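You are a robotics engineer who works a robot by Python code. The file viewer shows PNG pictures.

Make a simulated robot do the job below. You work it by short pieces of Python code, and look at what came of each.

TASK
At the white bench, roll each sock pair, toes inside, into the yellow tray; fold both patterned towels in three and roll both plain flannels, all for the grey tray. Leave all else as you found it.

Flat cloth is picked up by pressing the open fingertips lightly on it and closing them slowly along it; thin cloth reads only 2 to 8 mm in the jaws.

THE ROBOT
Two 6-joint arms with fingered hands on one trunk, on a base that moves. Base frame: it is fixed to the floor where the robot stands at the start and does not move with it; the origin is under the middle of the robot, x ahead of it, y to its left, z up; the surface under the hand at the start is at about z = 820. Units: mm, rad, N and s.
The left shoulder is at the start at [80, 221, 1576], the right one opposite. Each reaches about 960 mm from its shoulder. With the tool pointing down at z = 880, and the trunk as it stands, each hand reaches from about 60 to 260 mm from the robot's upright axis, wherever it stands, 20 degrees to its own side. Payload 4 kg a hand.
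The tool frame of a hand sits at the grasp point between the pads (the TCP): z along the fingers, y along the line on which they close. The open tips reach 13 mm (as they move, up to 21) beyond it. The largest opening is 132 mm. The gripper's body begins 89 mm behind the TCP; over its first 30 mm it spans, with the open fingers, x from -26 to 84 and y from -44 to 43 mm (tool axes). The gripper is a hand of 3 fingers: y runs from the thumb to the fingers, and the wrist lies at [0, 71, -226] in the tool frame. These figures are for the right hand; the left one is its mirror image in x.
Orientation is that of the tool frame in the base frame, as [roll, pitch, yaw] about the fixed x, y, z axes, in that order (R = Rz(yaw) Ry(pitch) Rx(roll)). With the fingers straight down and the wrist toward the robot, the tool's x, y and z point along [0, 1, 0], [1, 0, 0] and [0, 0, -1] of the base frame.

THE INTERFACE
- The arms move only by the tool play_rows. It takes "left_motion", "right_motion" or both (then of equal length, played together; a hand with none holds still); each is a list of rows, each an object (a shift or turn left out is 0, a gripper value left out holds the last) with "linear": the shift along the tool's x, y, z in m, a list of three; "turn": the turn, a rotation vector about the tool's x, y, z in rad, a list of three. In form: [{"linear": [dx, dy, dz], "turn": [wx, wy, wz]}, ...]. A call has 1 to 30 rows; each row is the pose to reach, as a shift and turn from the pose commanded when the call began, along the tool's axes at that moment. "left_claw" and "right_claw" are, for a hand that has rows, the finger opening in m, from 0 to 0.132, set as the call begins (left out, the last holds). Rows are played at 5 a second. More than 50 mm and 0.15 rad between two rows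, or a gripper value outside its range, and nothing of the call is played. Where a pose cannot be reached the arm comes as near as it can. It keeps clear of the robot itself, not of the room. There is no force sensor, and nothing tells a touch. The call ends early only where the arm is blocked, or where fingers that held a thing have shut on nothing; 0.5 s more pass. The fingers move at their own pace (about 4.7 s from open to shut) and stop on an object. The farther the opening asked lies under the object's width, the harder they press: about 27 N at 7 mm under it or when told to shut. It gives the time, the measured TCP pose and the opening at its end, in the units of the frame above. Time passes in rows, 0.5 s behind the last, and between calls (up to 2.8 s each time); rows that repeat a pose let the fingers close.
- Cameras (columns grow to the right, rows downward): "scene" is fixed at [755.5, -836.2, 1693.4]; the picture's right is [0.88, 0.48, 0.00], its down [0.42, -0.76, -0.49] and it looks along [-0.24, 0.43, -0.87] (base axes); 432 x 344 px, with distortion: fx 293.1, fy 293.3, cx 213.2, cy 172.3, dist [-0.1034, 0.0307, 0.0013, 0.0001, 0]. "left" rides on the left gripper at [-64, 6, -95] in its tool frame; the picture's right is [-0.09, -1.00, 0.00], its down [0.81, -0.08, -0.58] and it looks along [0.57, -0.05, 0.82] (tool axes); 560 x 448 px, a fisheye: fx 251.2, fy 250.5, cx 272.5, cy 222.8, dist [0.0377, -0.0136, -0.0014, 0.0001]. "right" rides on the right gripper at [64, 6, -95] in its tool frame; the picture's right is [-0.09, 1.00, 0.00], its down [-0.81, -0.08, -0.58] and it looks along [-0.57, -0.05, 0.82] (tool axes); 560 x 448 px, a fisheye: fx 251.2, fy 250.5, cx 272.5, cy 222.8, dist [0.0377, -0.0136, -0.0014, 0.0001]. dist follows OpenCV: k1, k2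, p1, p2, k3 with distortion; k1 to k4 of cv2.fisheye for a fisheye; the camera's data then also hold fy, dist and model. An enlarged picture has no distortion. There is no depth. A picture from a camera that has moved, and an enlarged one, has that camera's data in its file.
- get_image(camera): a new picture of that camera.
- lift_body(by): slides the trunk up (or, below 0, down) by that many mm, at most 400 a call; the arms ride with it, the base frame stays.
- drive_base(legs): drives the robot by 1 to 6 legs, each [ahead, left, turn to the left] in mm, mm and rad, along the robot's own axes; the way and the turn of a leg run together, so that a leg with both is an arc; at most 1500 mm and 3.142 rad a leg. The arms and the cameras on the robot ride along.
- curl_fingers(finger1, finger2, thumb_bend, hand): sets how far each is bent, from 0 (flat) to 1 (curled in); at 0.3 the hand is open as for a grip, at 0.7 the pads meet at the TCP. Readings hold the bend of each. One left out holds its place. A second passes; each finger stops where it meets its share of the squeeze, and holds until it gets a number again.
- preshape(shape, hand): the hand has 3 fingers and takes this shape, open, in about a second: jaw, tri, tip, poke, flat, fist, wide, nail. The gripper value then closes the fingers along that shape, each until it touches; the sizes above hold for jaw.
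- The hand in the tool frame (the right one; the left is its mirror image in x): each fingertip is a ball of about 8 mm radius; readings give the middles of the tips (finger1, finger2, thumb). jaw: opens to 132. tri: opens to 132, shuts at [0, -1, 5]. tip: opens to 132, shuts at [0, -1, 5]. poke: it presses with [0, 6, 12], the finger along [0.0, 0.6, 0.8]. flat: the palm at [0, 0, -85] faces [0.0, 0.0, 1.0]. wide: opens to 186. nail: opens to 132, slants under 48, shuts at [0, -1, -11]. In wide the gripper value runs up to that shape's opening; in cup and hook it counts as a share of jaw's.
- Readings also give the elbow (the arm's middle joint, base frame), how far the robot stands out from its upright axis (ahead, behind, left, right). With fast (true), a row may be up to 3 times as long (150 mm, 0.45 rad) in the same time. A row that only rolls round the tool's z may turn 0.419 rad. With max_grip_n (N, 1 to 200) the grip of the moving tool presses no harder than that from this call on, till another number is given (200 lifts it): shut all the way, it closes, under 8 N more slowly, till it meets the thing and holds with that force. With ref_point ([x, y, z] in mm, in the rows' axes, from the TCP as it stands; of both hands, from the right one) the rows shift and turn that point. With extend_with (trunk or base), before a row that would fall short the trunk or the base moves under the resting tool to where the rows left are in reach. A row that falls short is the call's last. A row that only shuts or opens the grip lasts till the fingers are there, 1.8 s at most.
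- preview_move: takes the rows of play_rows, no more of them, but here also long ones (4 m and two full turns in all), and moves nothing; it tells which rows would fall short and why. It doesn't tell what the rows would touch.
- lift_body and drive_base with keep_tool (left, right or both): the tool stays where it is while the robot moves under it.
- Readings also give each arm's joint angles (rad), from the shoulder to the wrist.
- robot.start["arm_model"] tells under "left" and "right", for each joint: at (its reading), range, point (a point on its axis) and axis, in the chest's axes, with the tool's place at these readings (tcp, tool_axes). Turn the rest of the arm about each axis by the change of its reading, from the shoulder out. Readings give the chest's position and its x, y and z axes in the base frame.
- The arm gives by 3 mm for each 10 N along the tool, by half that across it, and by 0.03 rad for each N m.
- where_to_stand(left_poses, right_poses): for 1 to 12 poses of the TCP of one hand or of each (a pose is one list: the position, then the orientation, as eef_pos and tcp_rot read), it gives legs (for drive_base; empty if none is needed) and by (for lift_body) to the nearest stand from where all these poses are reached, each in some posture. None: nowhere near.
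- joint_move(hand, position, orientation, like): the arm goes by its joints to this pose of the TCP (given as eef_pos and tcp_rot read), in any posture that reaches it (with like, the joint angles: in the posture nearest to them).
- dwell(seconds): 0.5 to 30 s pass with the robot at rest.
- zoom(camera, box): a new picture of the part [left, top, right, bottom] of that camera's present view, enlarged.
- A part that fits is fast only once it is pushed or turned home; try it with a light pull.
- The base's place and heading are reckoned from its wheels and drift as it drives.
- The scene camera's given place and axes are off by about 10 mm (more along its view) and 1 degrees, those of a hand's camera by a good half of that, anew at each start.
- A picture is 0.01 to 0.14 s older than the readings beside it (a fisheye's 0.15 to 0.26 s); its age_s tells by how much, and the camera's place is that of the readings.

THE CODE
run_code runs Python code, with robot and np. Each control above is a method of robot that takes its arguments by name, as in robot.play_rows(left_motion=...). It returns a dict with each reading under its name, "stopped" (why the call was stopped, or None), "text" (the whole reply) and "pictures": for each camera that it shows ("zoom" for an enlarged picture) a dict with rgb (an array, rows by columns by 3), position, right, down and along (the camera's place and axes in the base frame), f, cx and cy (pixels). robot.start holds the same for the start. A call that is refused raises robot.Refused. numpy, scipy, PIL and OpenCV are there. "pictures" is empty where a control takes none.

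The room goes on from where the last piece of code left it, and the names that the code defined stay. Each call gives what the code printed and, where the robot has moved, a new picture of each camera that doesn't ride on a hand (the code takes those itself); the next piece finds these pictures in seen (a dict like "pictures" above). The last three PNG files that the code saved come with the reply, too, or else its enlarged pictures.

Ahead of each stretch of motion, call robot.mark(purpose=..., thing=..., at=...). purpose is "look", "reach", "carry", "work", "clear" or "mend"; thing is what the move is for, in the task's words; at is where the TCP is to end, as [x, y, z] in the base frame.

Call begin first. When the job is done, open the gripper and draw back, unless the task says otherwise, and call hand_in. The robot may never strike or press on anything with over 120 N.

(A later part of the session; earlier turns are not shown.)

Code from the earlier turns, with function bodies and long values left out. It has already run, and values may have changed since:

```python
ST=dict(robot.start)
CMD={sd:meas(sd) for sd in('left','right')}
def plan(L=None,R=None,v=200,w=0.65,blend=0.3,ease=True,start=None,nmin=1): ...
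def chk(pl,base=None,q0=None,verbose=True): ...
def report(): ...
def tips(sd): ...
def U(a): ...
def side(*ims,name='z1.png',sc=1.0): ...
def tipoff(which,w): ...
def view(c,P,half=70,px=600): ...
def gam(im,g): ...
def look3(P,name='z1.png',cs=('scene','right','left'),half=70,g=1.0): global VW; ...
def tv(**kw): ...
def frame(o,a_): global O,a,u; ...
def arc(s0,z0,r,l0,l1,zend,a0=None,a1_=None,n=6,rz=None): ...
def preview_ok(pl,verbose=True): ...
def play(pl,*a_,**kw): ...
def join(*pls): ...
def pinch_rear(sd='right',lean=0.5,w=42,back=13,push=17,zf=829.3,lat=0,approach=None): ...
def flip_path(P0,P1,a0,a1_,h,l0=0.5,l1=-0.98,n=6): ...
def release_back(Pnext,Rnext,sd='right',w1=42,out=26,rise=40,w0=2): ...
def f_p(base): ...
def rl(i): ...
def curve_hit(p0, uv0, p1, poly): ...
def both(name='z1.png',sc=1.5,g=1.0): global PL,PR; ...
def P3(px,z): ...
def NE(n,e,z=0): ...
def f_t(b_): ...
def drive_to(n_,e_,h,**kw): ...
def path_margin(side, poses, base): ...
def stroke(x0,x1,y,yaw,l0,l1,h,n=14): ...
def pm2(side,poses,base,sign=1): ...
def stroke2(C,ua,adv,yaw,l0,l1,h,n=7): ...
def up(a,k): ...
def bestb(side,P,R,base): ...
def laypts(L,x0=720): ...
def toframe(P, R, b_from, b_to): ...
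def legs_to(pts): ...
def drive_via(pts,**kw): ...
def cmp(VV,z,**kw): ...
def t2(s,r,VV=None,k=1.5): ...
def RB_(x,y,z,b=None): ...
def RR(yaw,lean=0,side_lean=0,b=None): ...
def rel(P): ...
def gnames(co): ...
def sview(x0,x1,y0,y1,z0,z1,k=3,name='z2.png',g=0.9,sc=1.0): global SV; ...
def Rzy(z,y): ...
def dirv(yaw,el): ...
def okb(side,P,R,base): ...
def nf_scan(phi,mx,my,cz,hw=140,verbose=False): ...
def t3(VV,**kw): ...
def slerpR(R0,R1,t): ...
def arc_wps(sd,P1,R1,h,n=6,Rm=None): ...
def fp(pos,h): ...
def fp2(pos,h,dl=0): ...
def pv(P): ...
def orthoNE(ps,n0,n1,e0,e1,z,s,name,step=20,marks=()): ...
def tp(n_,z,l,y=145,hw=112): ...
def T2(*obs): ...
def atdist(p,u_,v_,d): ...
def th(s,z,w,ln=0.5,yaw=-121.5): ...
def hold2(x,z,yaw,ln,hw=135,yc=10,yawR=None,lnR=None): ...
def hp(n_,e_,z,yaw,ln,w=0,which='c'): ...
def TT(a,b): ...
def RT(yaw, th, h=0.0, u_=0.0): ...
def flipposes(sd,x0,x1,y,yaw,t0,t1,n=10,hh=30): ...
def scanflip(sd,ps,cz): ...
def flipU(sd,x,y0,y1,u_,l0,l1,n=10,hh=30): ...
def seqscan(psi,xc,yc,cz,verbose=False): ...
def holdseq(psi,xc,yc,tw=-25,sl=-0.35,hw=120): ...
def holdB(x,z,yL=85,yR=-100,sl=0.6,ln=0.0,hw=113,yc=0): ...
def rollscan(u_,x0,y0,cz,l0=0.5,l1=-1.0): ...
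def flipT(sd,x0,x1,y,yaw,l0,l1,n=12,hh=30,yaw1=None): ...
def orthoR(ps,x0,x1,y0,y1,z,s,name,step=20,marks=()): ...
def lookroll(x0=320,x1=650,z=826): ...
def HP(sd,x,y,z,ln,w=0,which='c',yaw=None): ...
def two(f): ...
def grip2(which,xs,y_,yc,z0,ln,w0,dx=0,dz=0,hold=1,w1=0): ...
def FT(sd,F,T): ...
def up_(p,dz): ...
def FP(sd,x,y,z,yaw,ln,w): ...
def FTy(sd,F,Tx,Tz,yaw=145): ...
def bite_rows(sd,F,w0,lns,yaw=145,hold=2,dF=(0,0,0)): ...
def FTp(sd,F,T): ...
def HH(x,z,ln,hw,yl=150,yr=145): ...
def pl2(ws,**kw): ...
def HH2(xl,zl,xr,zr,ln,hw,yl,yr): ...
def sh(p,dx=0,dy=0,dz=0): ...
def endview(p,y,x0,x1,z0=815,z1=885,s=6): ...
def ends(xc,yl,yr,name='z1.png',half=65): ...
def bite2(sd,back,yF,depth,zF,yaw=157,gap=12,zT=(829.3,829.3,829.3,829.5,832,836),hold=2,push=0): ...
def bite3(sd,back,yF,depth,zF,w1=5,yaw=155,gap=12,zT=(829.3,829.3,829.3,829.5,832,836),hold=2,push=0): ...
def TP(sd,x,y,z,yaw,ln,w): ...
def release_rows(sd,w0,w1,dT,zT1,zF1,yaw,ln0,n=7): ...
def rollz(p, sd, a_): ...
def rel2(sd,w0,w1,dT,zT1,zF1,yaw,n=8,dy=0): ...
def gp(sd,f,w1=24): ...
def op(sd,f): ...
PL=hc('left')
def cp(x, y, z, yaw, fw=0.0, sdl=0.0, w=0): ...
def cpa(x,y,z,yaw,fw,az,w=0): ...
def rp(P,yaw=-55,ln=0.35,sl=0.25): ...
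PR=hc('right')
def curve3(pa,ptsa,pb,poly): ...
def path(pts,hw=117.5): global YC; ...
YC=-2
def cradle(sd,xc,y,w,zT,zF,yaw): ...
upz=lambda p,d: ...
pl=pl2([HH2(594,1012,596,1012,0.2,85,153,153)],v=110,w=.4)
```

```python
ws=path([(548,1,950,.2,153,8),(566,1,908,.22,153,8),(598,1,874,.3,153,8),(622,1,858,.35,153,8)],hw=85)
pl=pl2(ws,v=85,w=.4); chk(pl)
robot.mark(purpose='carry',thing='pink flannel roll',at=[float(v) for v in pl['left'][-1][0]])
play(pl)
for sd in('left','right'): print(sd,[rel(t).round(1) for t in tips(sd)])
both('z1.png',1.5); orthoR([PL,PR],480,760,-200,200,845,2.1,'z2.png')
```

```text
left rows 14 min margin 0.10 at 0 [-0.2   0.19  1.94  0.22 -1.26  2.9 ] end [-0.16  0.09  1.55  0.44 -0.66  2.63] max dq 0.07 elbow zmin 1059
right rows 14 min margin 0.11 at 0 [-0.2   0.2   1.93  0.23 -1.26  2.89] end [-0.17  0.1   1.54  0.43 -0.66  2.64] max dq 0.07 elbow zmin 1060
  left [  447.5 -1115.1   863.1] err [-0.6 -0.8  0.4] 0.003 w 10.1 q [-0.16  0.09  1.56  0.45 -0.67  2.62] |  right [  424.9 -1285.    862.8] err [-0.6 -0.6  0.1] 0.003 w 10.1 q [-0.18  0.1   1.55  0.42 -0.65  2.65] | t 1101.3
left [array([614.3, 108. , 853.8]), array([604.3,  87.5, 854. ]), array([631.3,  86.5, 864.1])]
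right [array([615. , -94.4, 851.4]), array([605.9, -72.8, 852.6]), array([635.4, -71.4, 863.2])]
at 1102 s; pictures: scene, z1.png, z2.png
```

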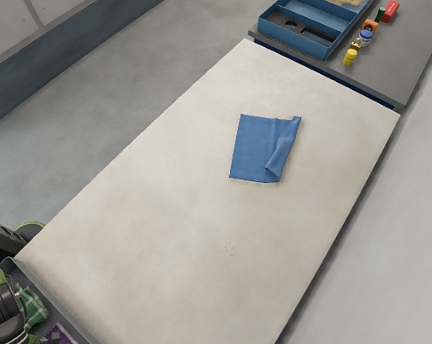

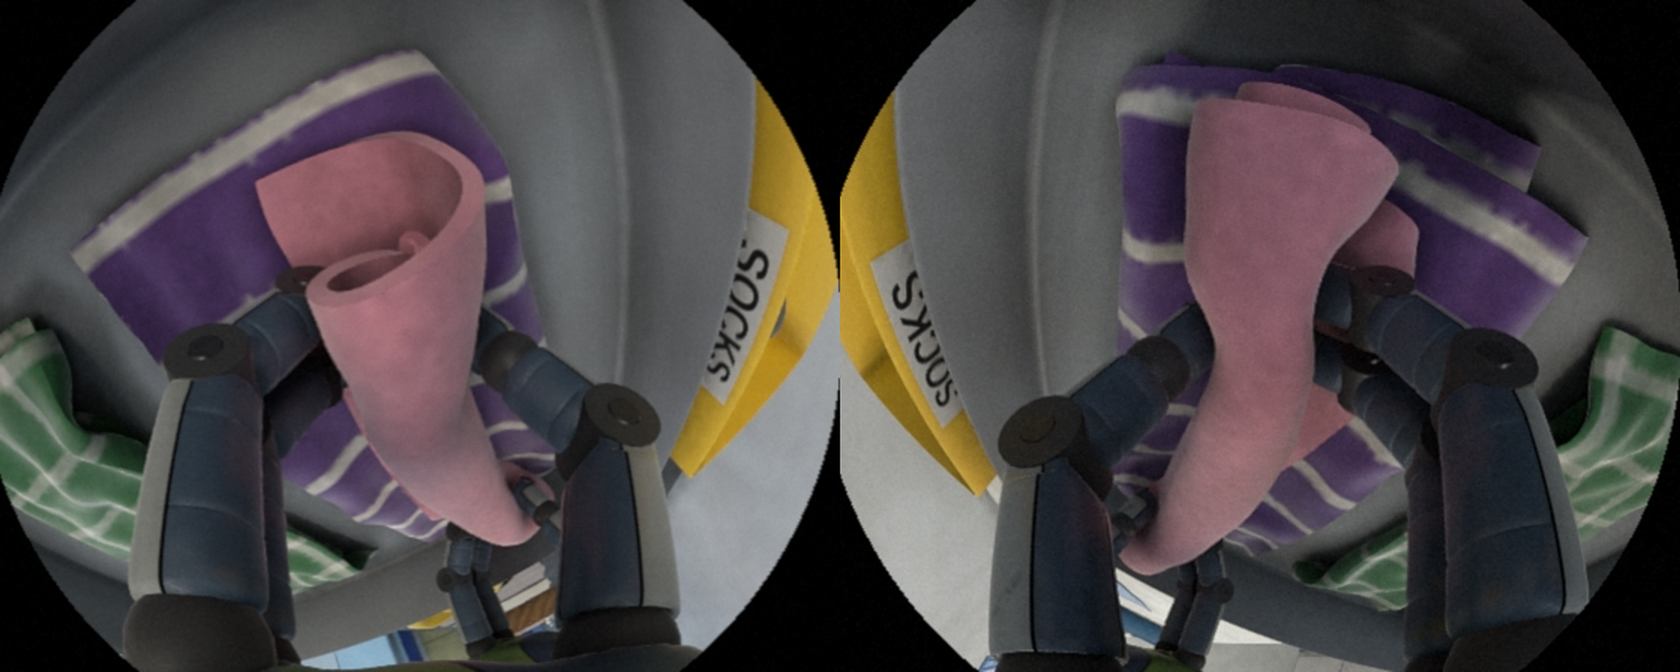

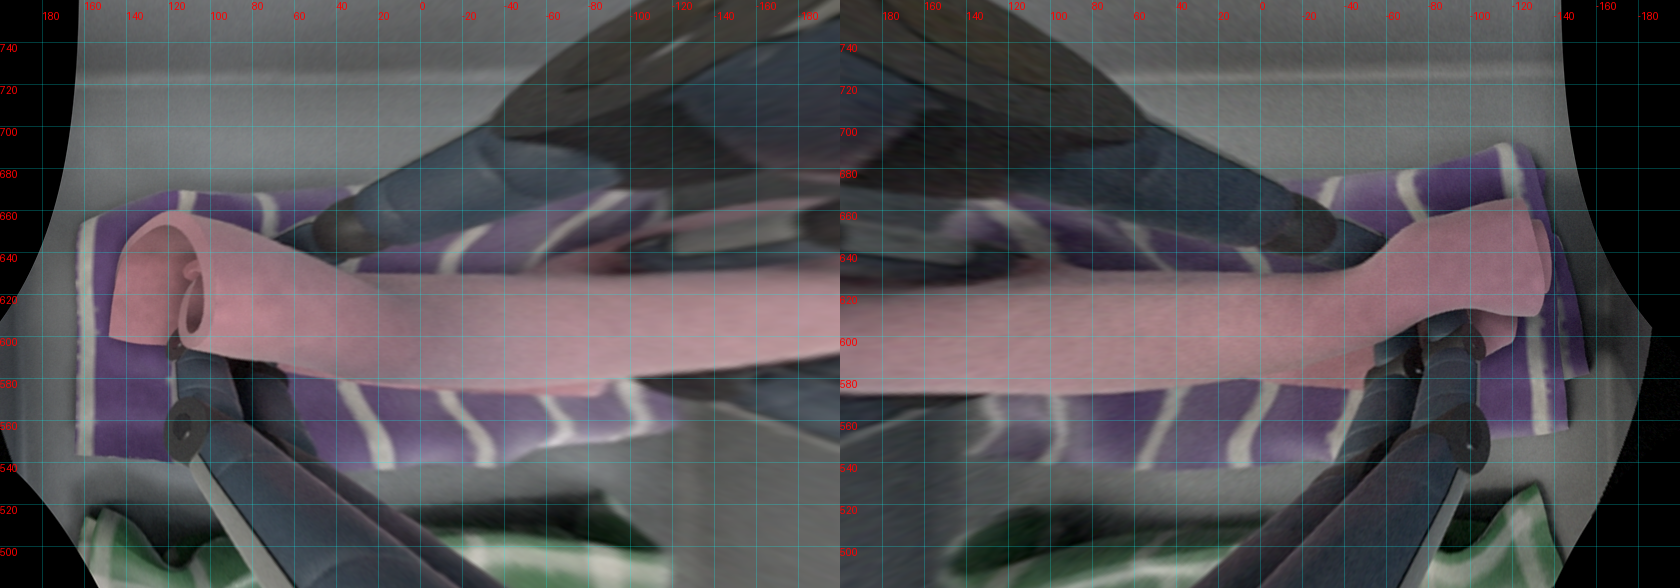

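```python
n=15; rows={}
for sd,s_ in(('left',1),('right',-1)):
    T0=rel(CMD[sd][0]+CMD[sd][1]@tipoff('t',10)); print(T0); r_=[]
    for i in range(1,n+1):
        f=i/n; w=10+82*f
        xt=T0[0]+np.interp(f,[0,.2,.6,1],[0,6,8,18]); zt=np.interp(f,[0,.25,1],[T0[2],854,852]); zf=np.interp(f,[0,.2,.6,1],[853.5,848.5,849,853])
        r_.append(TP(sd,xt,s_*(T0[1]-YC)-8*f,zt,153,np.arcsin((zt-zf)/(w+16.5)),w))
    rows[sd]=r_
chk(rows)
robot.mark(purpose='clear',thing='pink flannel roll',at=[float(v) for v in rows['left'][-1][0]])
play(rows,lc=92,rc=92)
for sd in('left','right'): print(sd,[rel(t).round(1) for t in tips(sd)])
both('z1.png',1.5); orthoR([PL,PR],480,760,-200,200,848,2.1,'z2.png')
```

```text
[632.13221504  87.41950628 863.09880676]
[634.13221504 -71.2215763  863.09880676]
left rows 15 min margin 0.18 at 14 [-0.19  0.24  1.46  0.2  -1.04  2.82] end [-0.19  0.24  1.46  0.2  -1.04  2.82] max dq 0.06 elbow zmin 1067
right rows 15 min margin 0.17 at 14 [-0.21  0.25  1.44  0.2  -1.03  2.83] end [-0.21  0.25  1.44  0.2  -1.03  2.83] max dq 0.06 elbow zmin 1067
  left [  431.3 -1102.4   856.8] err [-0.6 -0.8 -0.2] 0.003 w 93.1 q [-0.19  0.23  1.48  0.2  -1.04  2.82] |  right [  406.4 -1293.1   856.7] err [ 0.1 -1.1 -0.3] 0.005 w 93.1 q [-0.21  0.24  1.46  0.19 -1.03  2.84] | t 1104.9
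left [array([557.4, 138.8, 851.7]), array([548. , 117.2, 851.9]), array([650.1,  79.1, 852.8])]
right [array([ 560.8, -124.2,  851.7]), array([ 549.6, -103.1,  851. ]), array([653.1, -64. , 852.1])]
at 1105 s; pictures: scene, z1.png, z2.png
```

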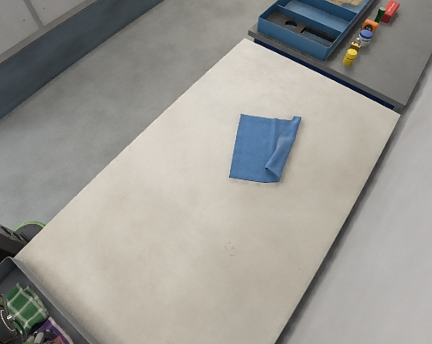

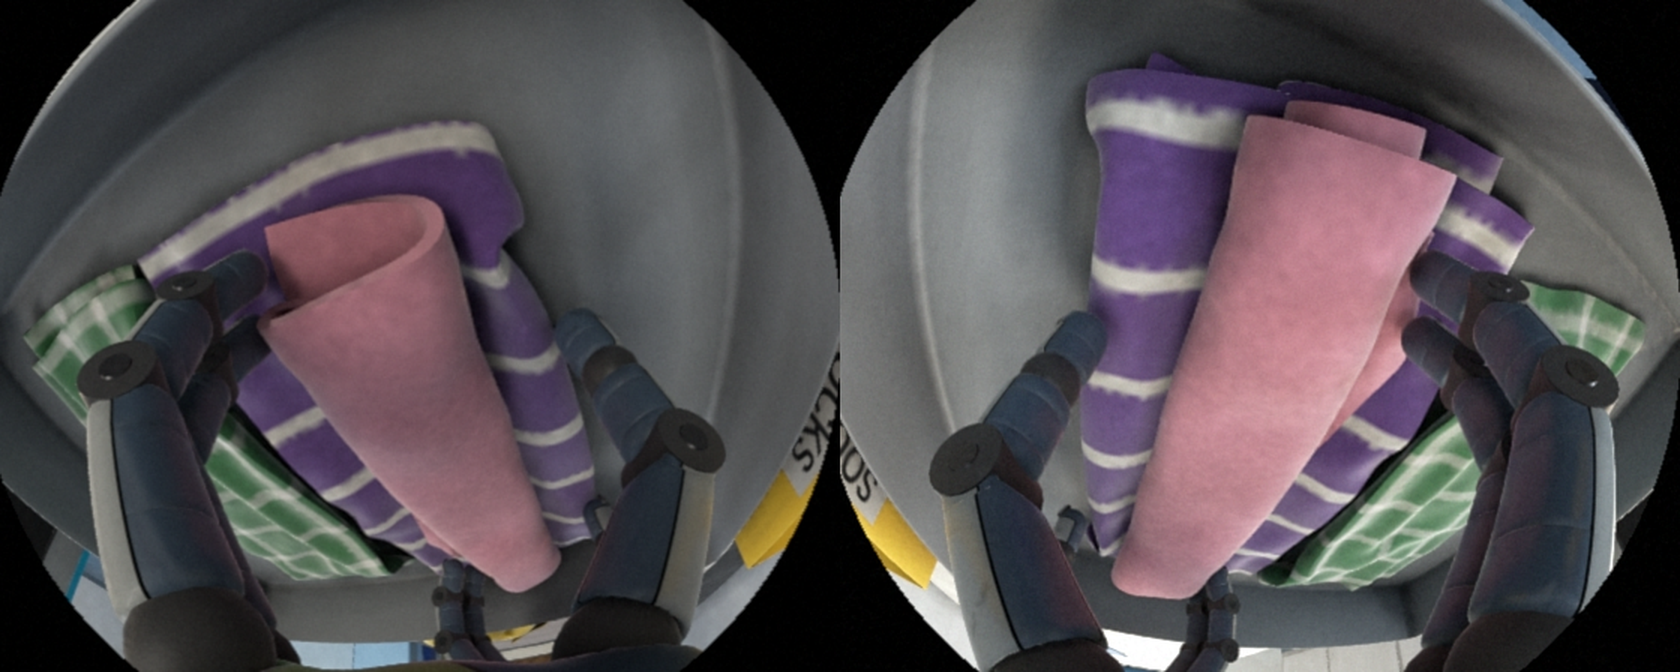

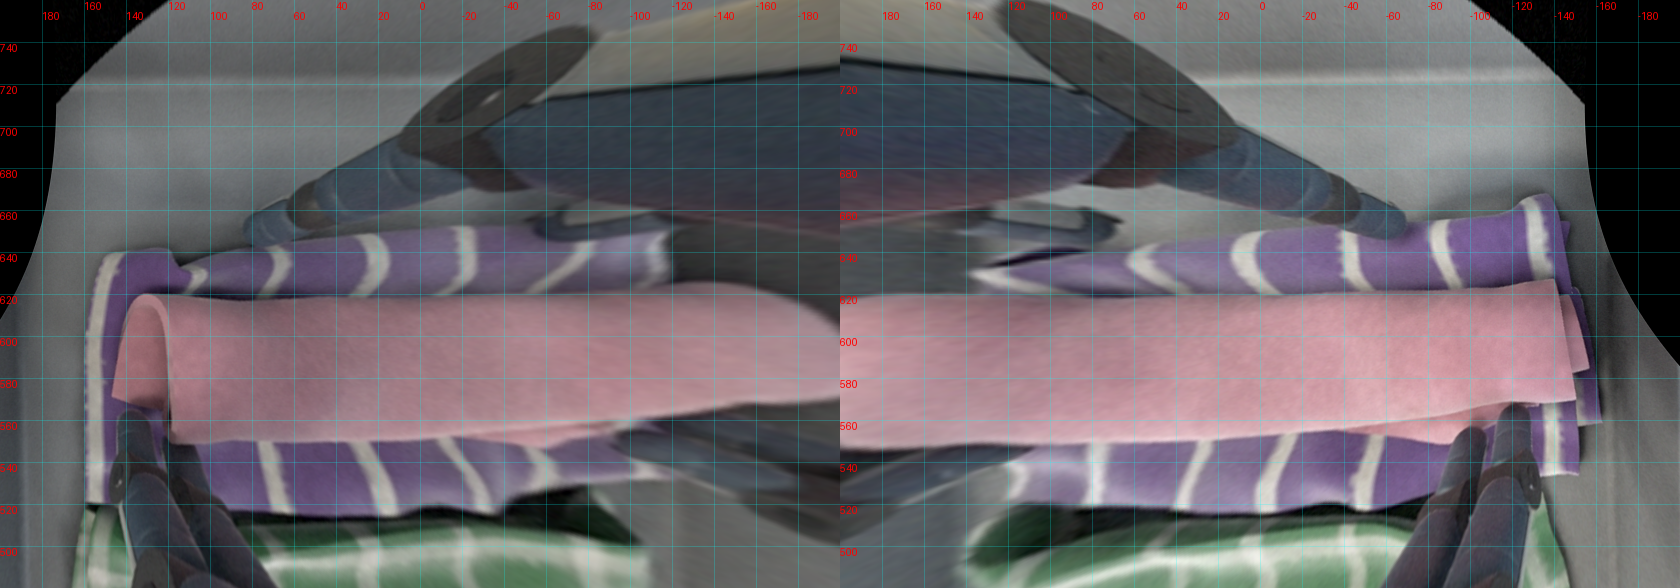

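```python
a_=view('left',RB_(560,120,852),55); b_=view('right',RB_(560,-112,852),55); c_=view('right',RB_(560,120,852),55); d_=view('left',RB_(560,-112,852),55)
side(gam(a_['rgb'],.7),gam(b_['rgb'],.7),name='z1.png'); side(gam(c_['rgb'],.7),gam(d_['rgb'],.7),name='z2.png')
```

```text
at 1105 s; pictures: z1.png, z2.png
```

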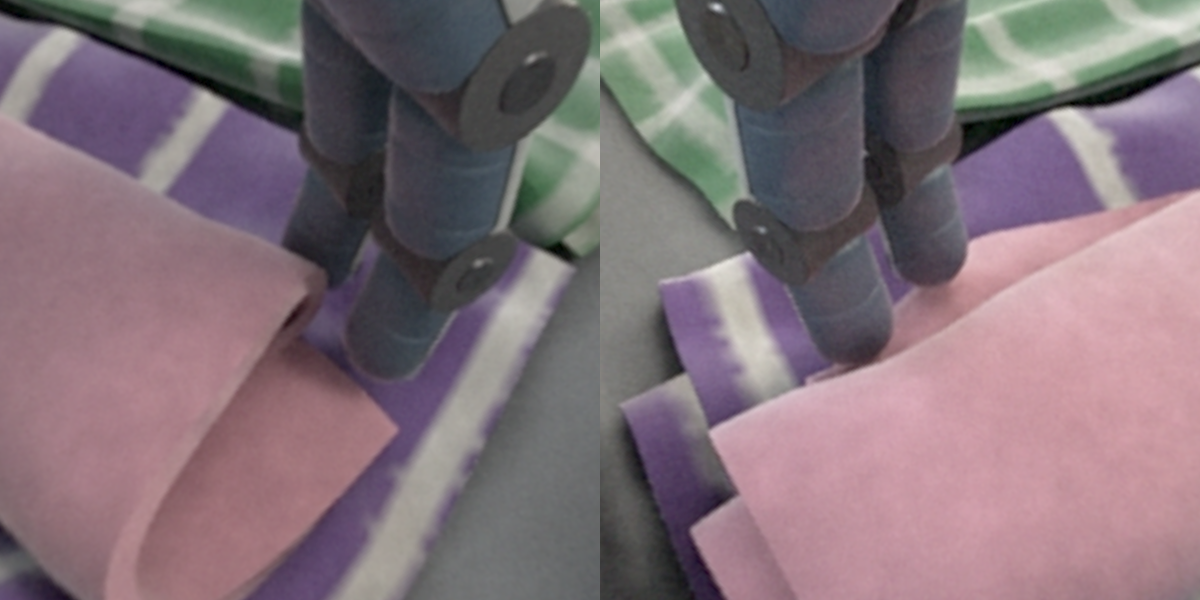

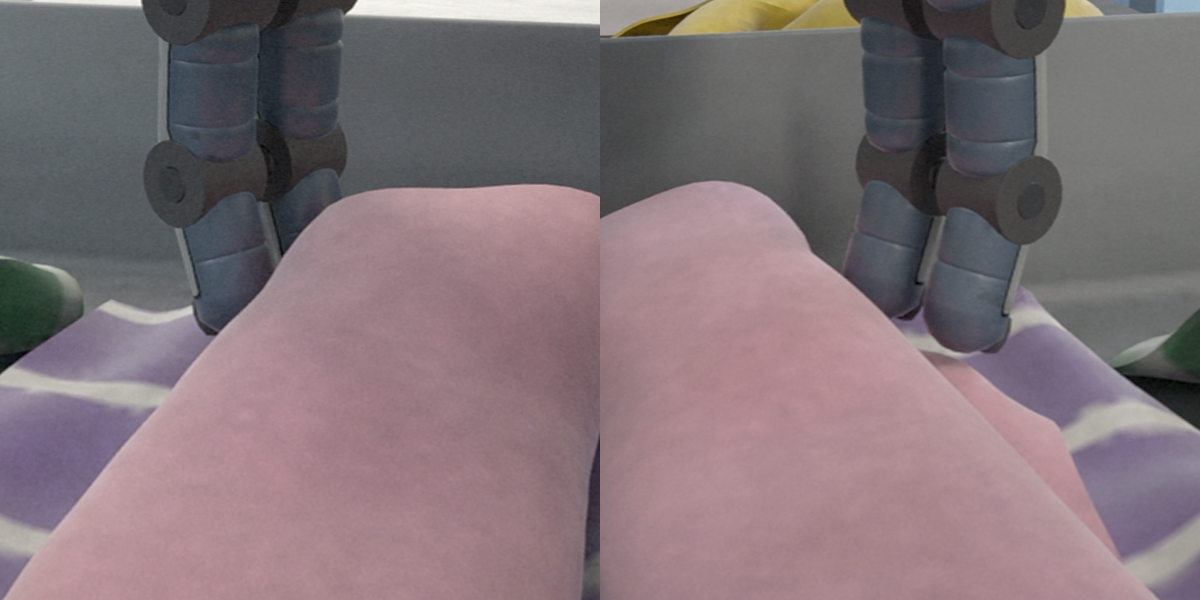

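```python
d=lambda dx,dy,dz: RB_(dx,dy,dz)-RB_(0,0,0)
Lw=[(CMD['left'][0]+d(-13,3,6),CMD['left'][1]),(CMD['left'][0]+d(-17,5,30),CMD['left'][1]),HP('left',590,118,965,0.1,yaw=152)]
Rw=[(CMD['right'][0]+d(-9,-2,7),CMD['right'][1]),(CMD['right'][0]+d(-12,-3,30),CMD['right'][1]),HP('right',590,-108,965,0.1,yaw=152)]
pl=plan(L=Lw,R=Rw,v=80); chk(pl)
robot.mark(purpose='clear',thing='pink flannel roll',at=[float(v) for v in pl['left'][-1][0]])
play(pl)
both('z1.png',1.5); orthoR([PL,PR],300,760,-200,200,845,2.1,'z2.png')
```

```text
left rows 11 min margin 0.17 at 3 [-0.19  0.19  1.61  0.2  -1.14  2.84] end [-0.15  0.19  1.83  0.25 -1.26  2.82] max dq 0.05 elbow zmin 1072
right rows 11 min margin 0.15 at 3 [-0.2   0.21  1.58  0.19 -1.13  2.85] end [-0.15  0.19  1.83  0.25 -1.26  2.82] max dq 0.05 elbow zmin 1073
  left [  421.6 -1086.8   970.3] err [-0.4 -0.9  0.3] 0.003 w 93.1 q [-0.15  0.18  1.84  0.25 -1.27  2.82] |  right [  388.9 -1310.8   969.8] err [-0.6 -0.8 -0.2] 0.005 w 93.1 q [-0.15  0.18  1.84  0.25 -1.26  2.83] | t 1107.5
at 1108 s; pictures: scene, z1.png, z2.png
```

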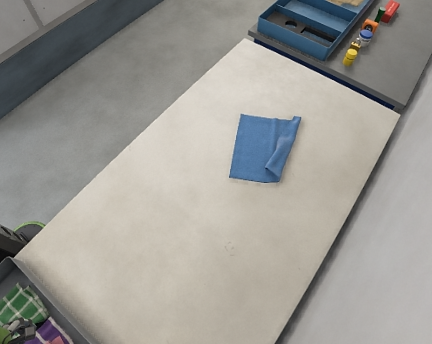

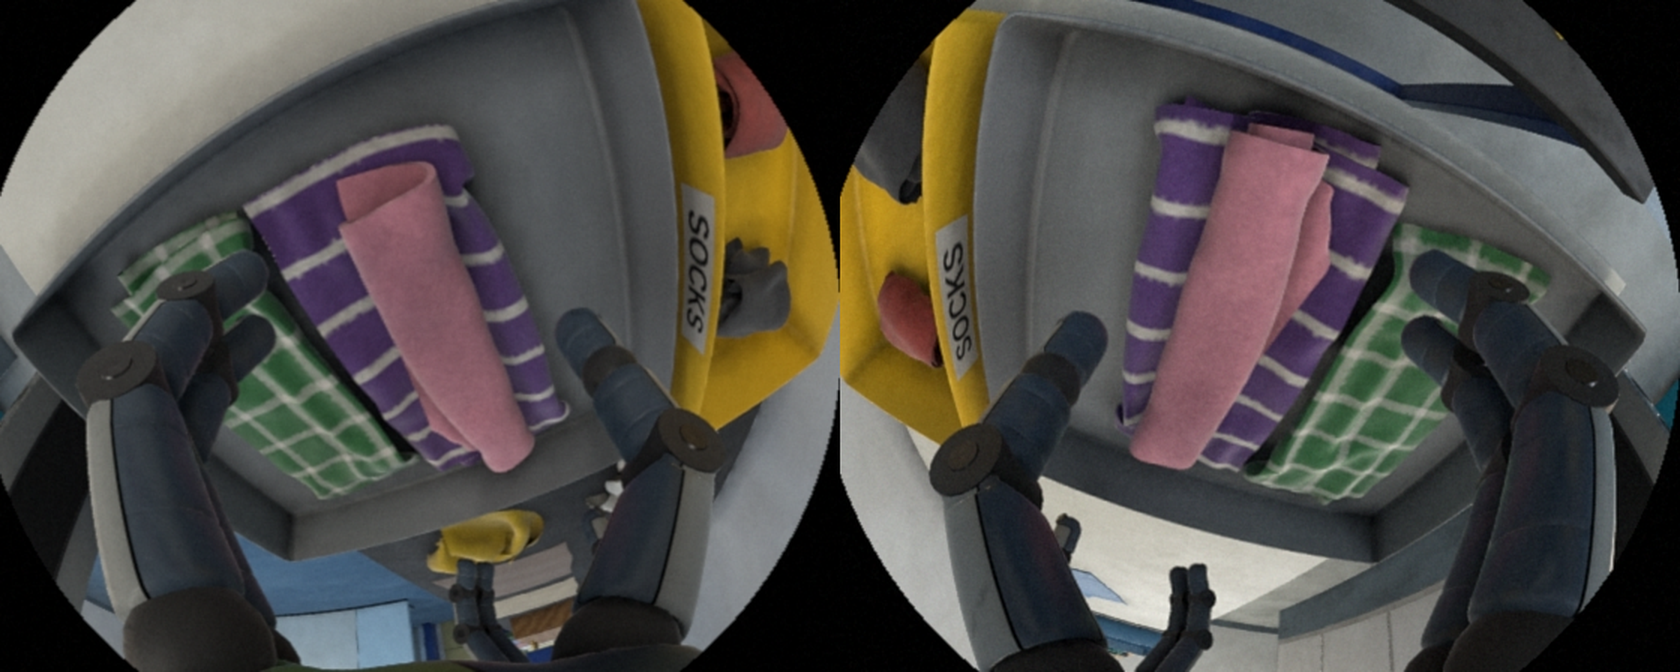

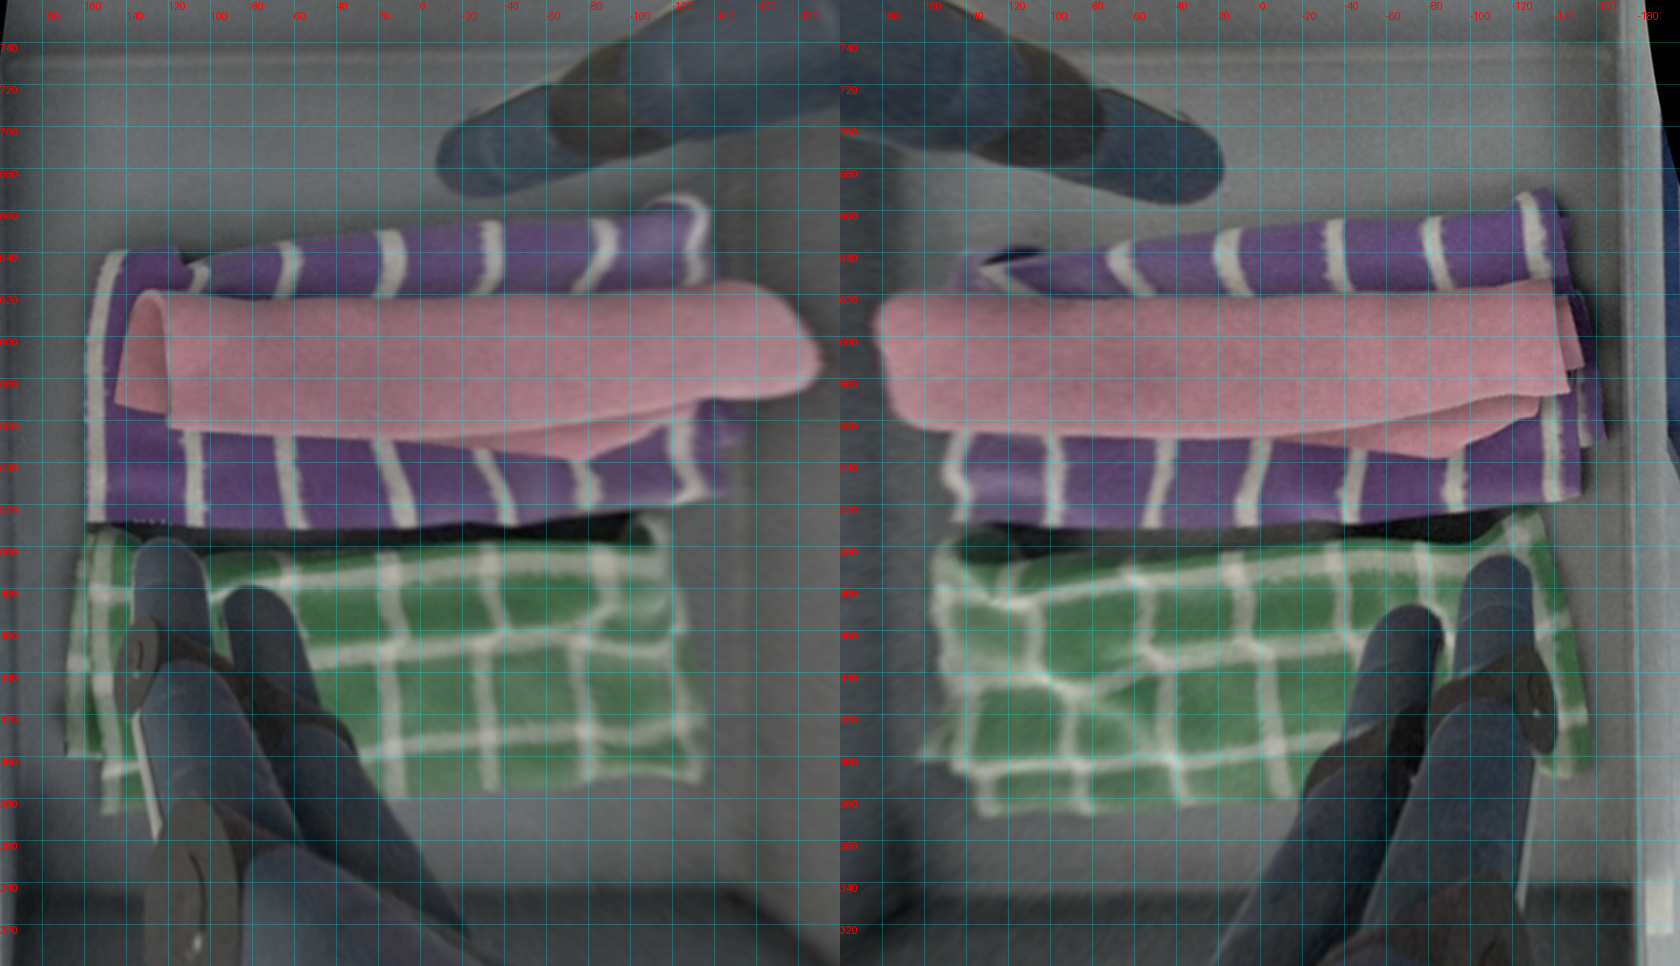

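```python
a_=view('left',RB_(590,135,852),65); b_=view('right',RB_(590,-135,852),65); c_=view('right',RB_(590,100,852),80); d_=view('left',RB_(590,-100,852),80)
side(gam(a_['rgb'],.7),gam(b_['rgb'],.7),name='z1.png'); side(gam(c_['rgb'],.7),gam(d_['rgb'],.7),name='z2.png')
C=np.array([NE(n_,e_,820) for n_ in (440,800) for e_ in (-380,60)])
sview(C[:,0].min(),C[:,0].max(),C[:,1].min(),C[:,1].max(),820,850,k=4,name='z3.png',g=0.8,sc=1.0); orthoNE([SV],440,800,-380,60,824,2.2,'z3.png')
```

```text
(625, 684, 3)
at 1108 s; pictures: z1.png, z2.png, z3.png
```

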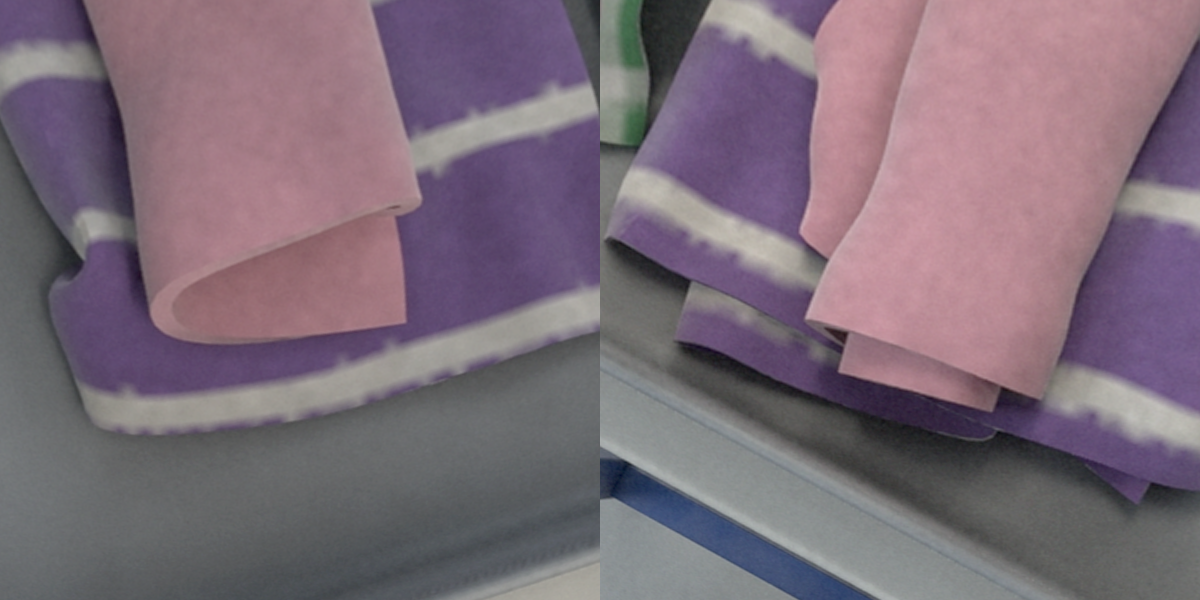

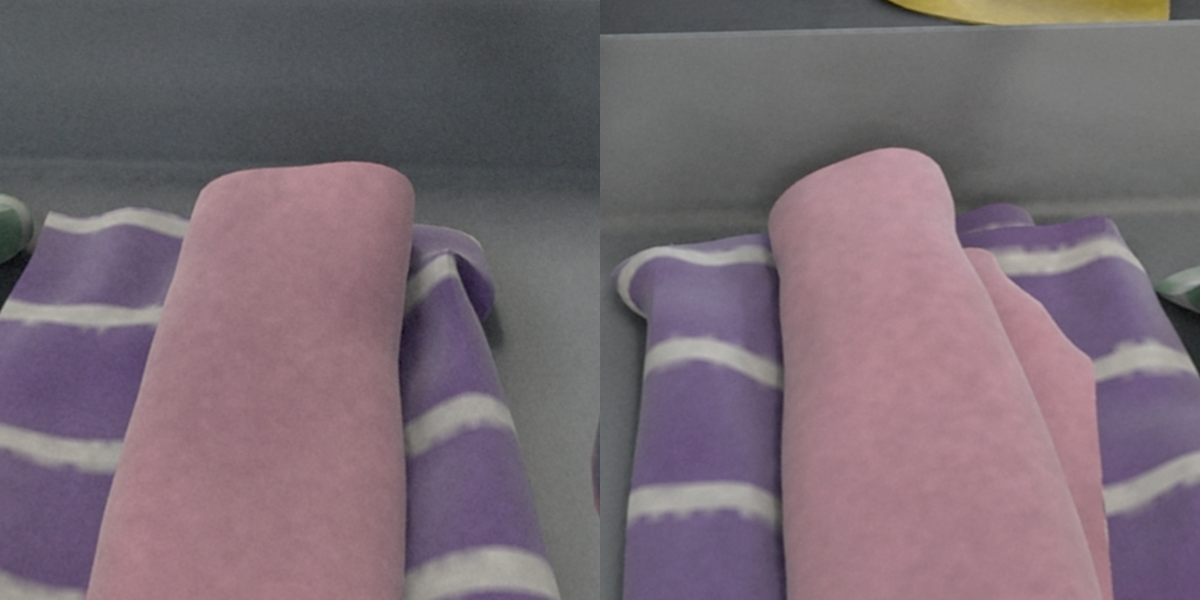

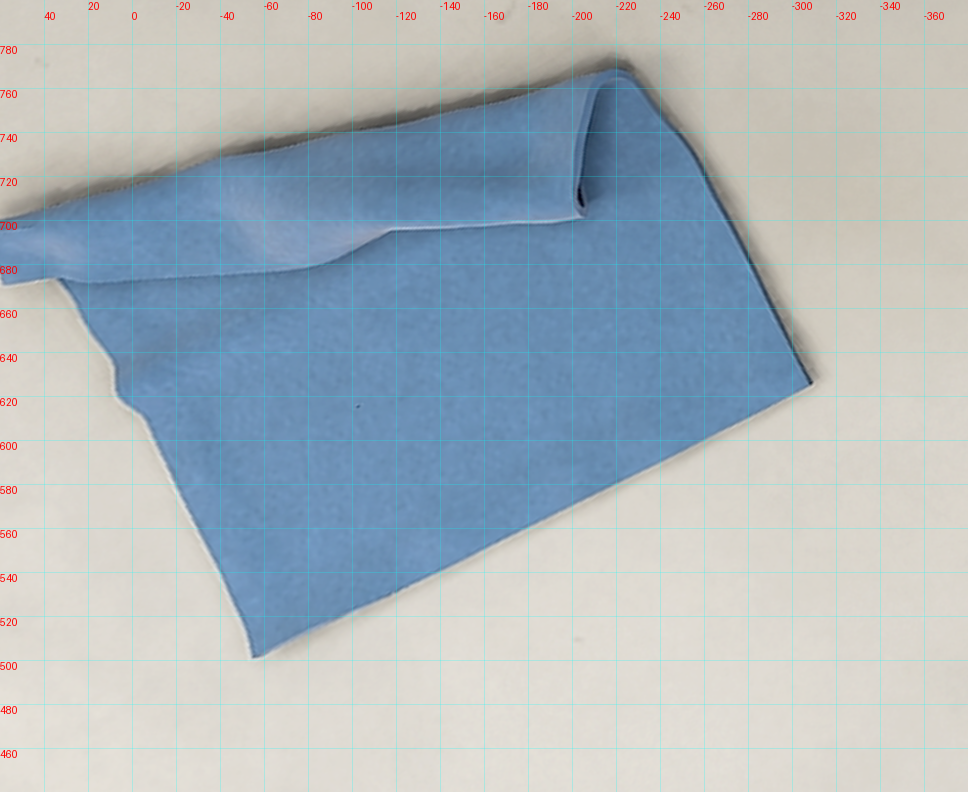

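```python
robot.mark(purpose='reach',thing='blue flannel',at=[float(v) for v in NE(604,-162,830)])
drive_via([(-15,-860,-0.06),(34,-446,0.315)])
report(); YC=0
lookroll(540,860,823)
```

```text
drive None [-24.5, -434.3, 0.321] [  36. -433.] 1112.1
  left [ 497.4 -137.5  969.8] err [0. 0. 0.] 0.000 w 93.1 q [-0.15  0.18  1.84  0.25 -1.27  2.82] |  right [ 569.1 -352.3  969.6] err [0. 0. 0.] 0.000 w 93.1 q [-0.15  0.18  1.84  0.25 -1.26  2.83] | t 1112.1
(583, 645, 3)
at 1112 s; pictures: scene, z1.png, z3.png, z2.png
```

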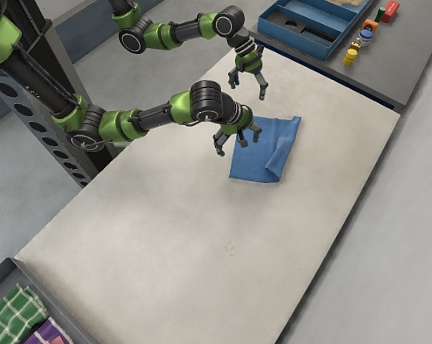

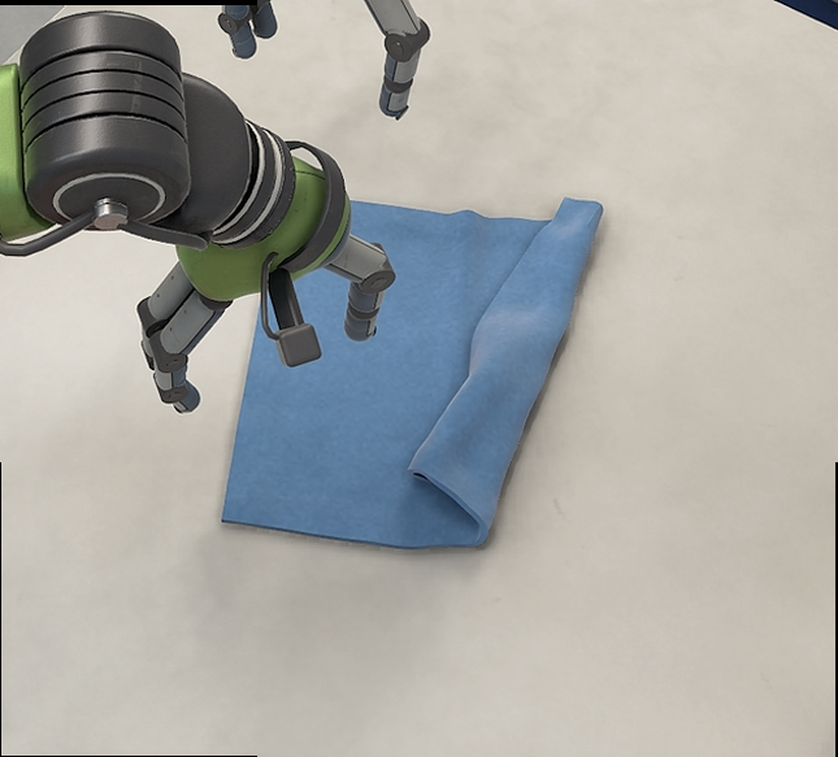

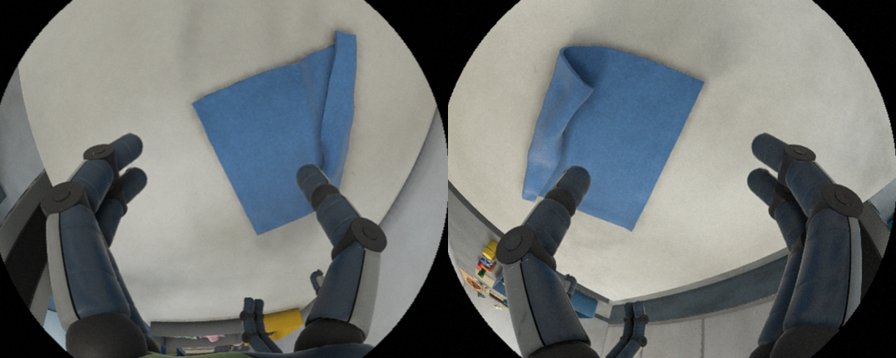

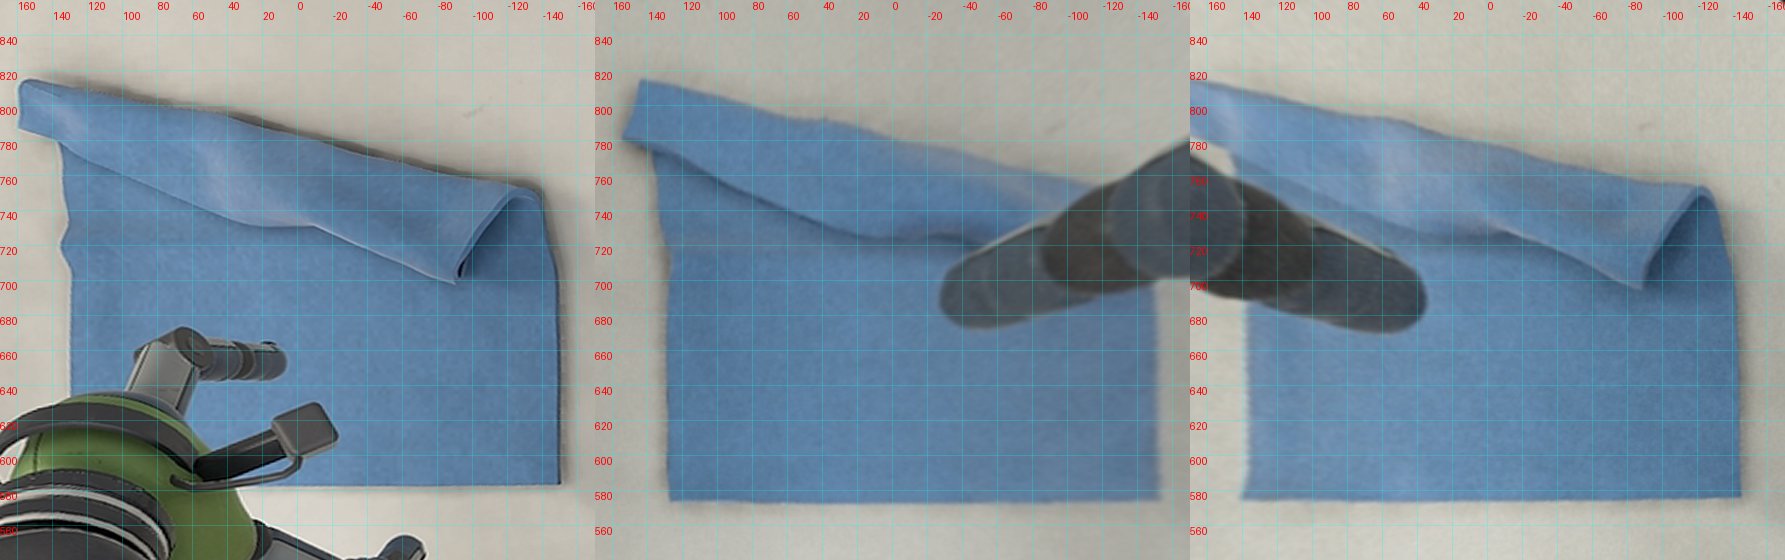

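```python
YC=-7
bs=tuple(ST['robot x, y, heading'])+(ST['chest position'][2],); print(bs)
def mg(p,sd): return round(float(bestb(sd,p[0],p[1],bs)),2)
for yaw in(155,157,159):
    print(yaw,[mg(FP(sd,590,107,830,yaw,0,48),sd) for sd in('left','right')],[mg(FP(sd,612,107,830,yaw,0,0),sd) for sd in('left','right')],[mg(FP(sd,590,107,865,yaw,0,48),sd) for sd in('left','right')])
for x,z,ln in[(620,900,.2),(570,1000,.45),(505,1080,.5),(505,1080,.7),(520,1080,.6),(540,1080,.6),(540,1040,.6),(600,960,.6),(660,890,.6),(700,845,.7),(700,838,.56)]:
    print(x,z,ln,[(yaw,mg(HH(x,z,ln,104,yaw,yaw)[0],'left'),mg(HH(x,z,ln,104,yaw,yaw)[1],'right')) for yaw in(148,152,156,160)])
```

```text
(-24.5, -434.3, 0.321, 1433.5)
155 [0.13, 0.18] [0.16, 0.2] [0.11, 0.15]
157 [0.09, 0.13] [0.11, 0.15] [0.07, 0.11]
159 [0.04, 0.08] [0.06, 0.11] [0.03, 0.07]
620 900 0.2 [(148, 0.35, 0.4), (152, 0.26, 0.3), (156, 0.15, 0.2), (160, 0.05, 0.1)]
570 1000 0.45 [(148, 0.34, 0.39), (152, 0.25, 0.3), (156, 0.14, 0.2), (160, 0.03, 0.09)]
505 1080 0.5 [(148, 0.19, 0.18), (152, 0.14, 0.17), (156, 0.05, 0.1), (160, -0.05, 0.01)]
505 1080 0.7 [(148, 0.19, 0.19), (152, 0.18, 0.17), (156, 0.16, 0.16), (160, 0.01, 0.1)]
520 1080 0.6 [(148, 0.22, 0.22), (152, 0.21, 0.2), (156, 0.1, 0.16), (160, -0.02, 0.05)]
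540 1080 0.6 [(148, 0.27, 0.27), (152, 0.21, 0.25), (156, 0.11, 0.17), (160, -0.0, 0.06)]
540 1040 0.6 [(148, 0.35, 0.35), (152, 0.28, 0.33), (156, 0.16, 0.23), (160, 0.03, 0.1)]
600 960 0.6 [(148, 0.61, 0.67), (152, 0.49, 0.56), (156, 0.35, 0.42), (160, 0.18, 0.26)]
660 890 0.6 [(148, 0.91, 0.95), (152, 0.79, 0.85), (156, 0.64, 0.71), (160, 0.43, 0.53)]
700 845 0.7 [(148, 0.94, 0.94), (152, 0.97, 0.97), (156, 0.99, 0.99), (160, 1.0, 1.01)]
700 838 0.56 [(148, 0.95, 0.95), (152, 0.97, 0.98), (156, 0.92, 0.98), (160, 0.72, 0.81)]
at 1112 s; pictures: none, as the robot has not moved
```

```python
pl=plan(L=[FP('left',590,107,856,158,0,48)],R=[FP('right',590,107,856,158,0,48)],v=70,nmin=9); chk(pl)
robot.mark(purpose='reach',thing='blue flannel',at=[float(v) for v in FP('left',590,107,830,158,0,48)[0]])
play(pl,lc=48,rc=48)
for sd in('left','right'): print(sd,[rel(t).round(1) for t in tips(sd)])
both('z1.png',1.3); orthoR([PL,PR],540,720,-170,170,823.5,2.6,'z2.png')
```

```text
left rows 11 min margin 0.04 at 10 [-0.23  0.29  1.4   0.12 -1.    2.96] end [-0.23  0.29  1.4   0.12 -1.    2.96] max dq 0.06 elbow zmin 1073
right rows 11 min margin 0.10 at 10 [-0.18  0.27  1.42  0.15 -1.01  2.9 ] end [-0.18  0.27  1.42  0.15 -1.01  2.9 ] max dq 0.05 elbow zmin 1072
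  left [ 536.  -156.8  861.6] err [ 0.3 -1.5  0.6] 0.004 w 49.2 q [-0.23  0.28  1.42  0.12 -1.    2.96] |  right [ 596.  -336.6  861.4] err [ 0.3 -1.   0.4] 0.004 w 47.8 q [-0.19  0.27  1.43  0.15 -1.01  2.91] | t 1114.7
left [array([595.5, 109.3, 856.3]), array([584.7,  88.1, 856.5]), array([651. ,  73.7, 857.4])]
right [array([ 594. , -125.5,  856.4]), array([ 585.5, -104.6,  856.1]), array([650.6, -90.7, 857.8])]
at 1115 s; pictures: scene, z1.png, z2.png
```

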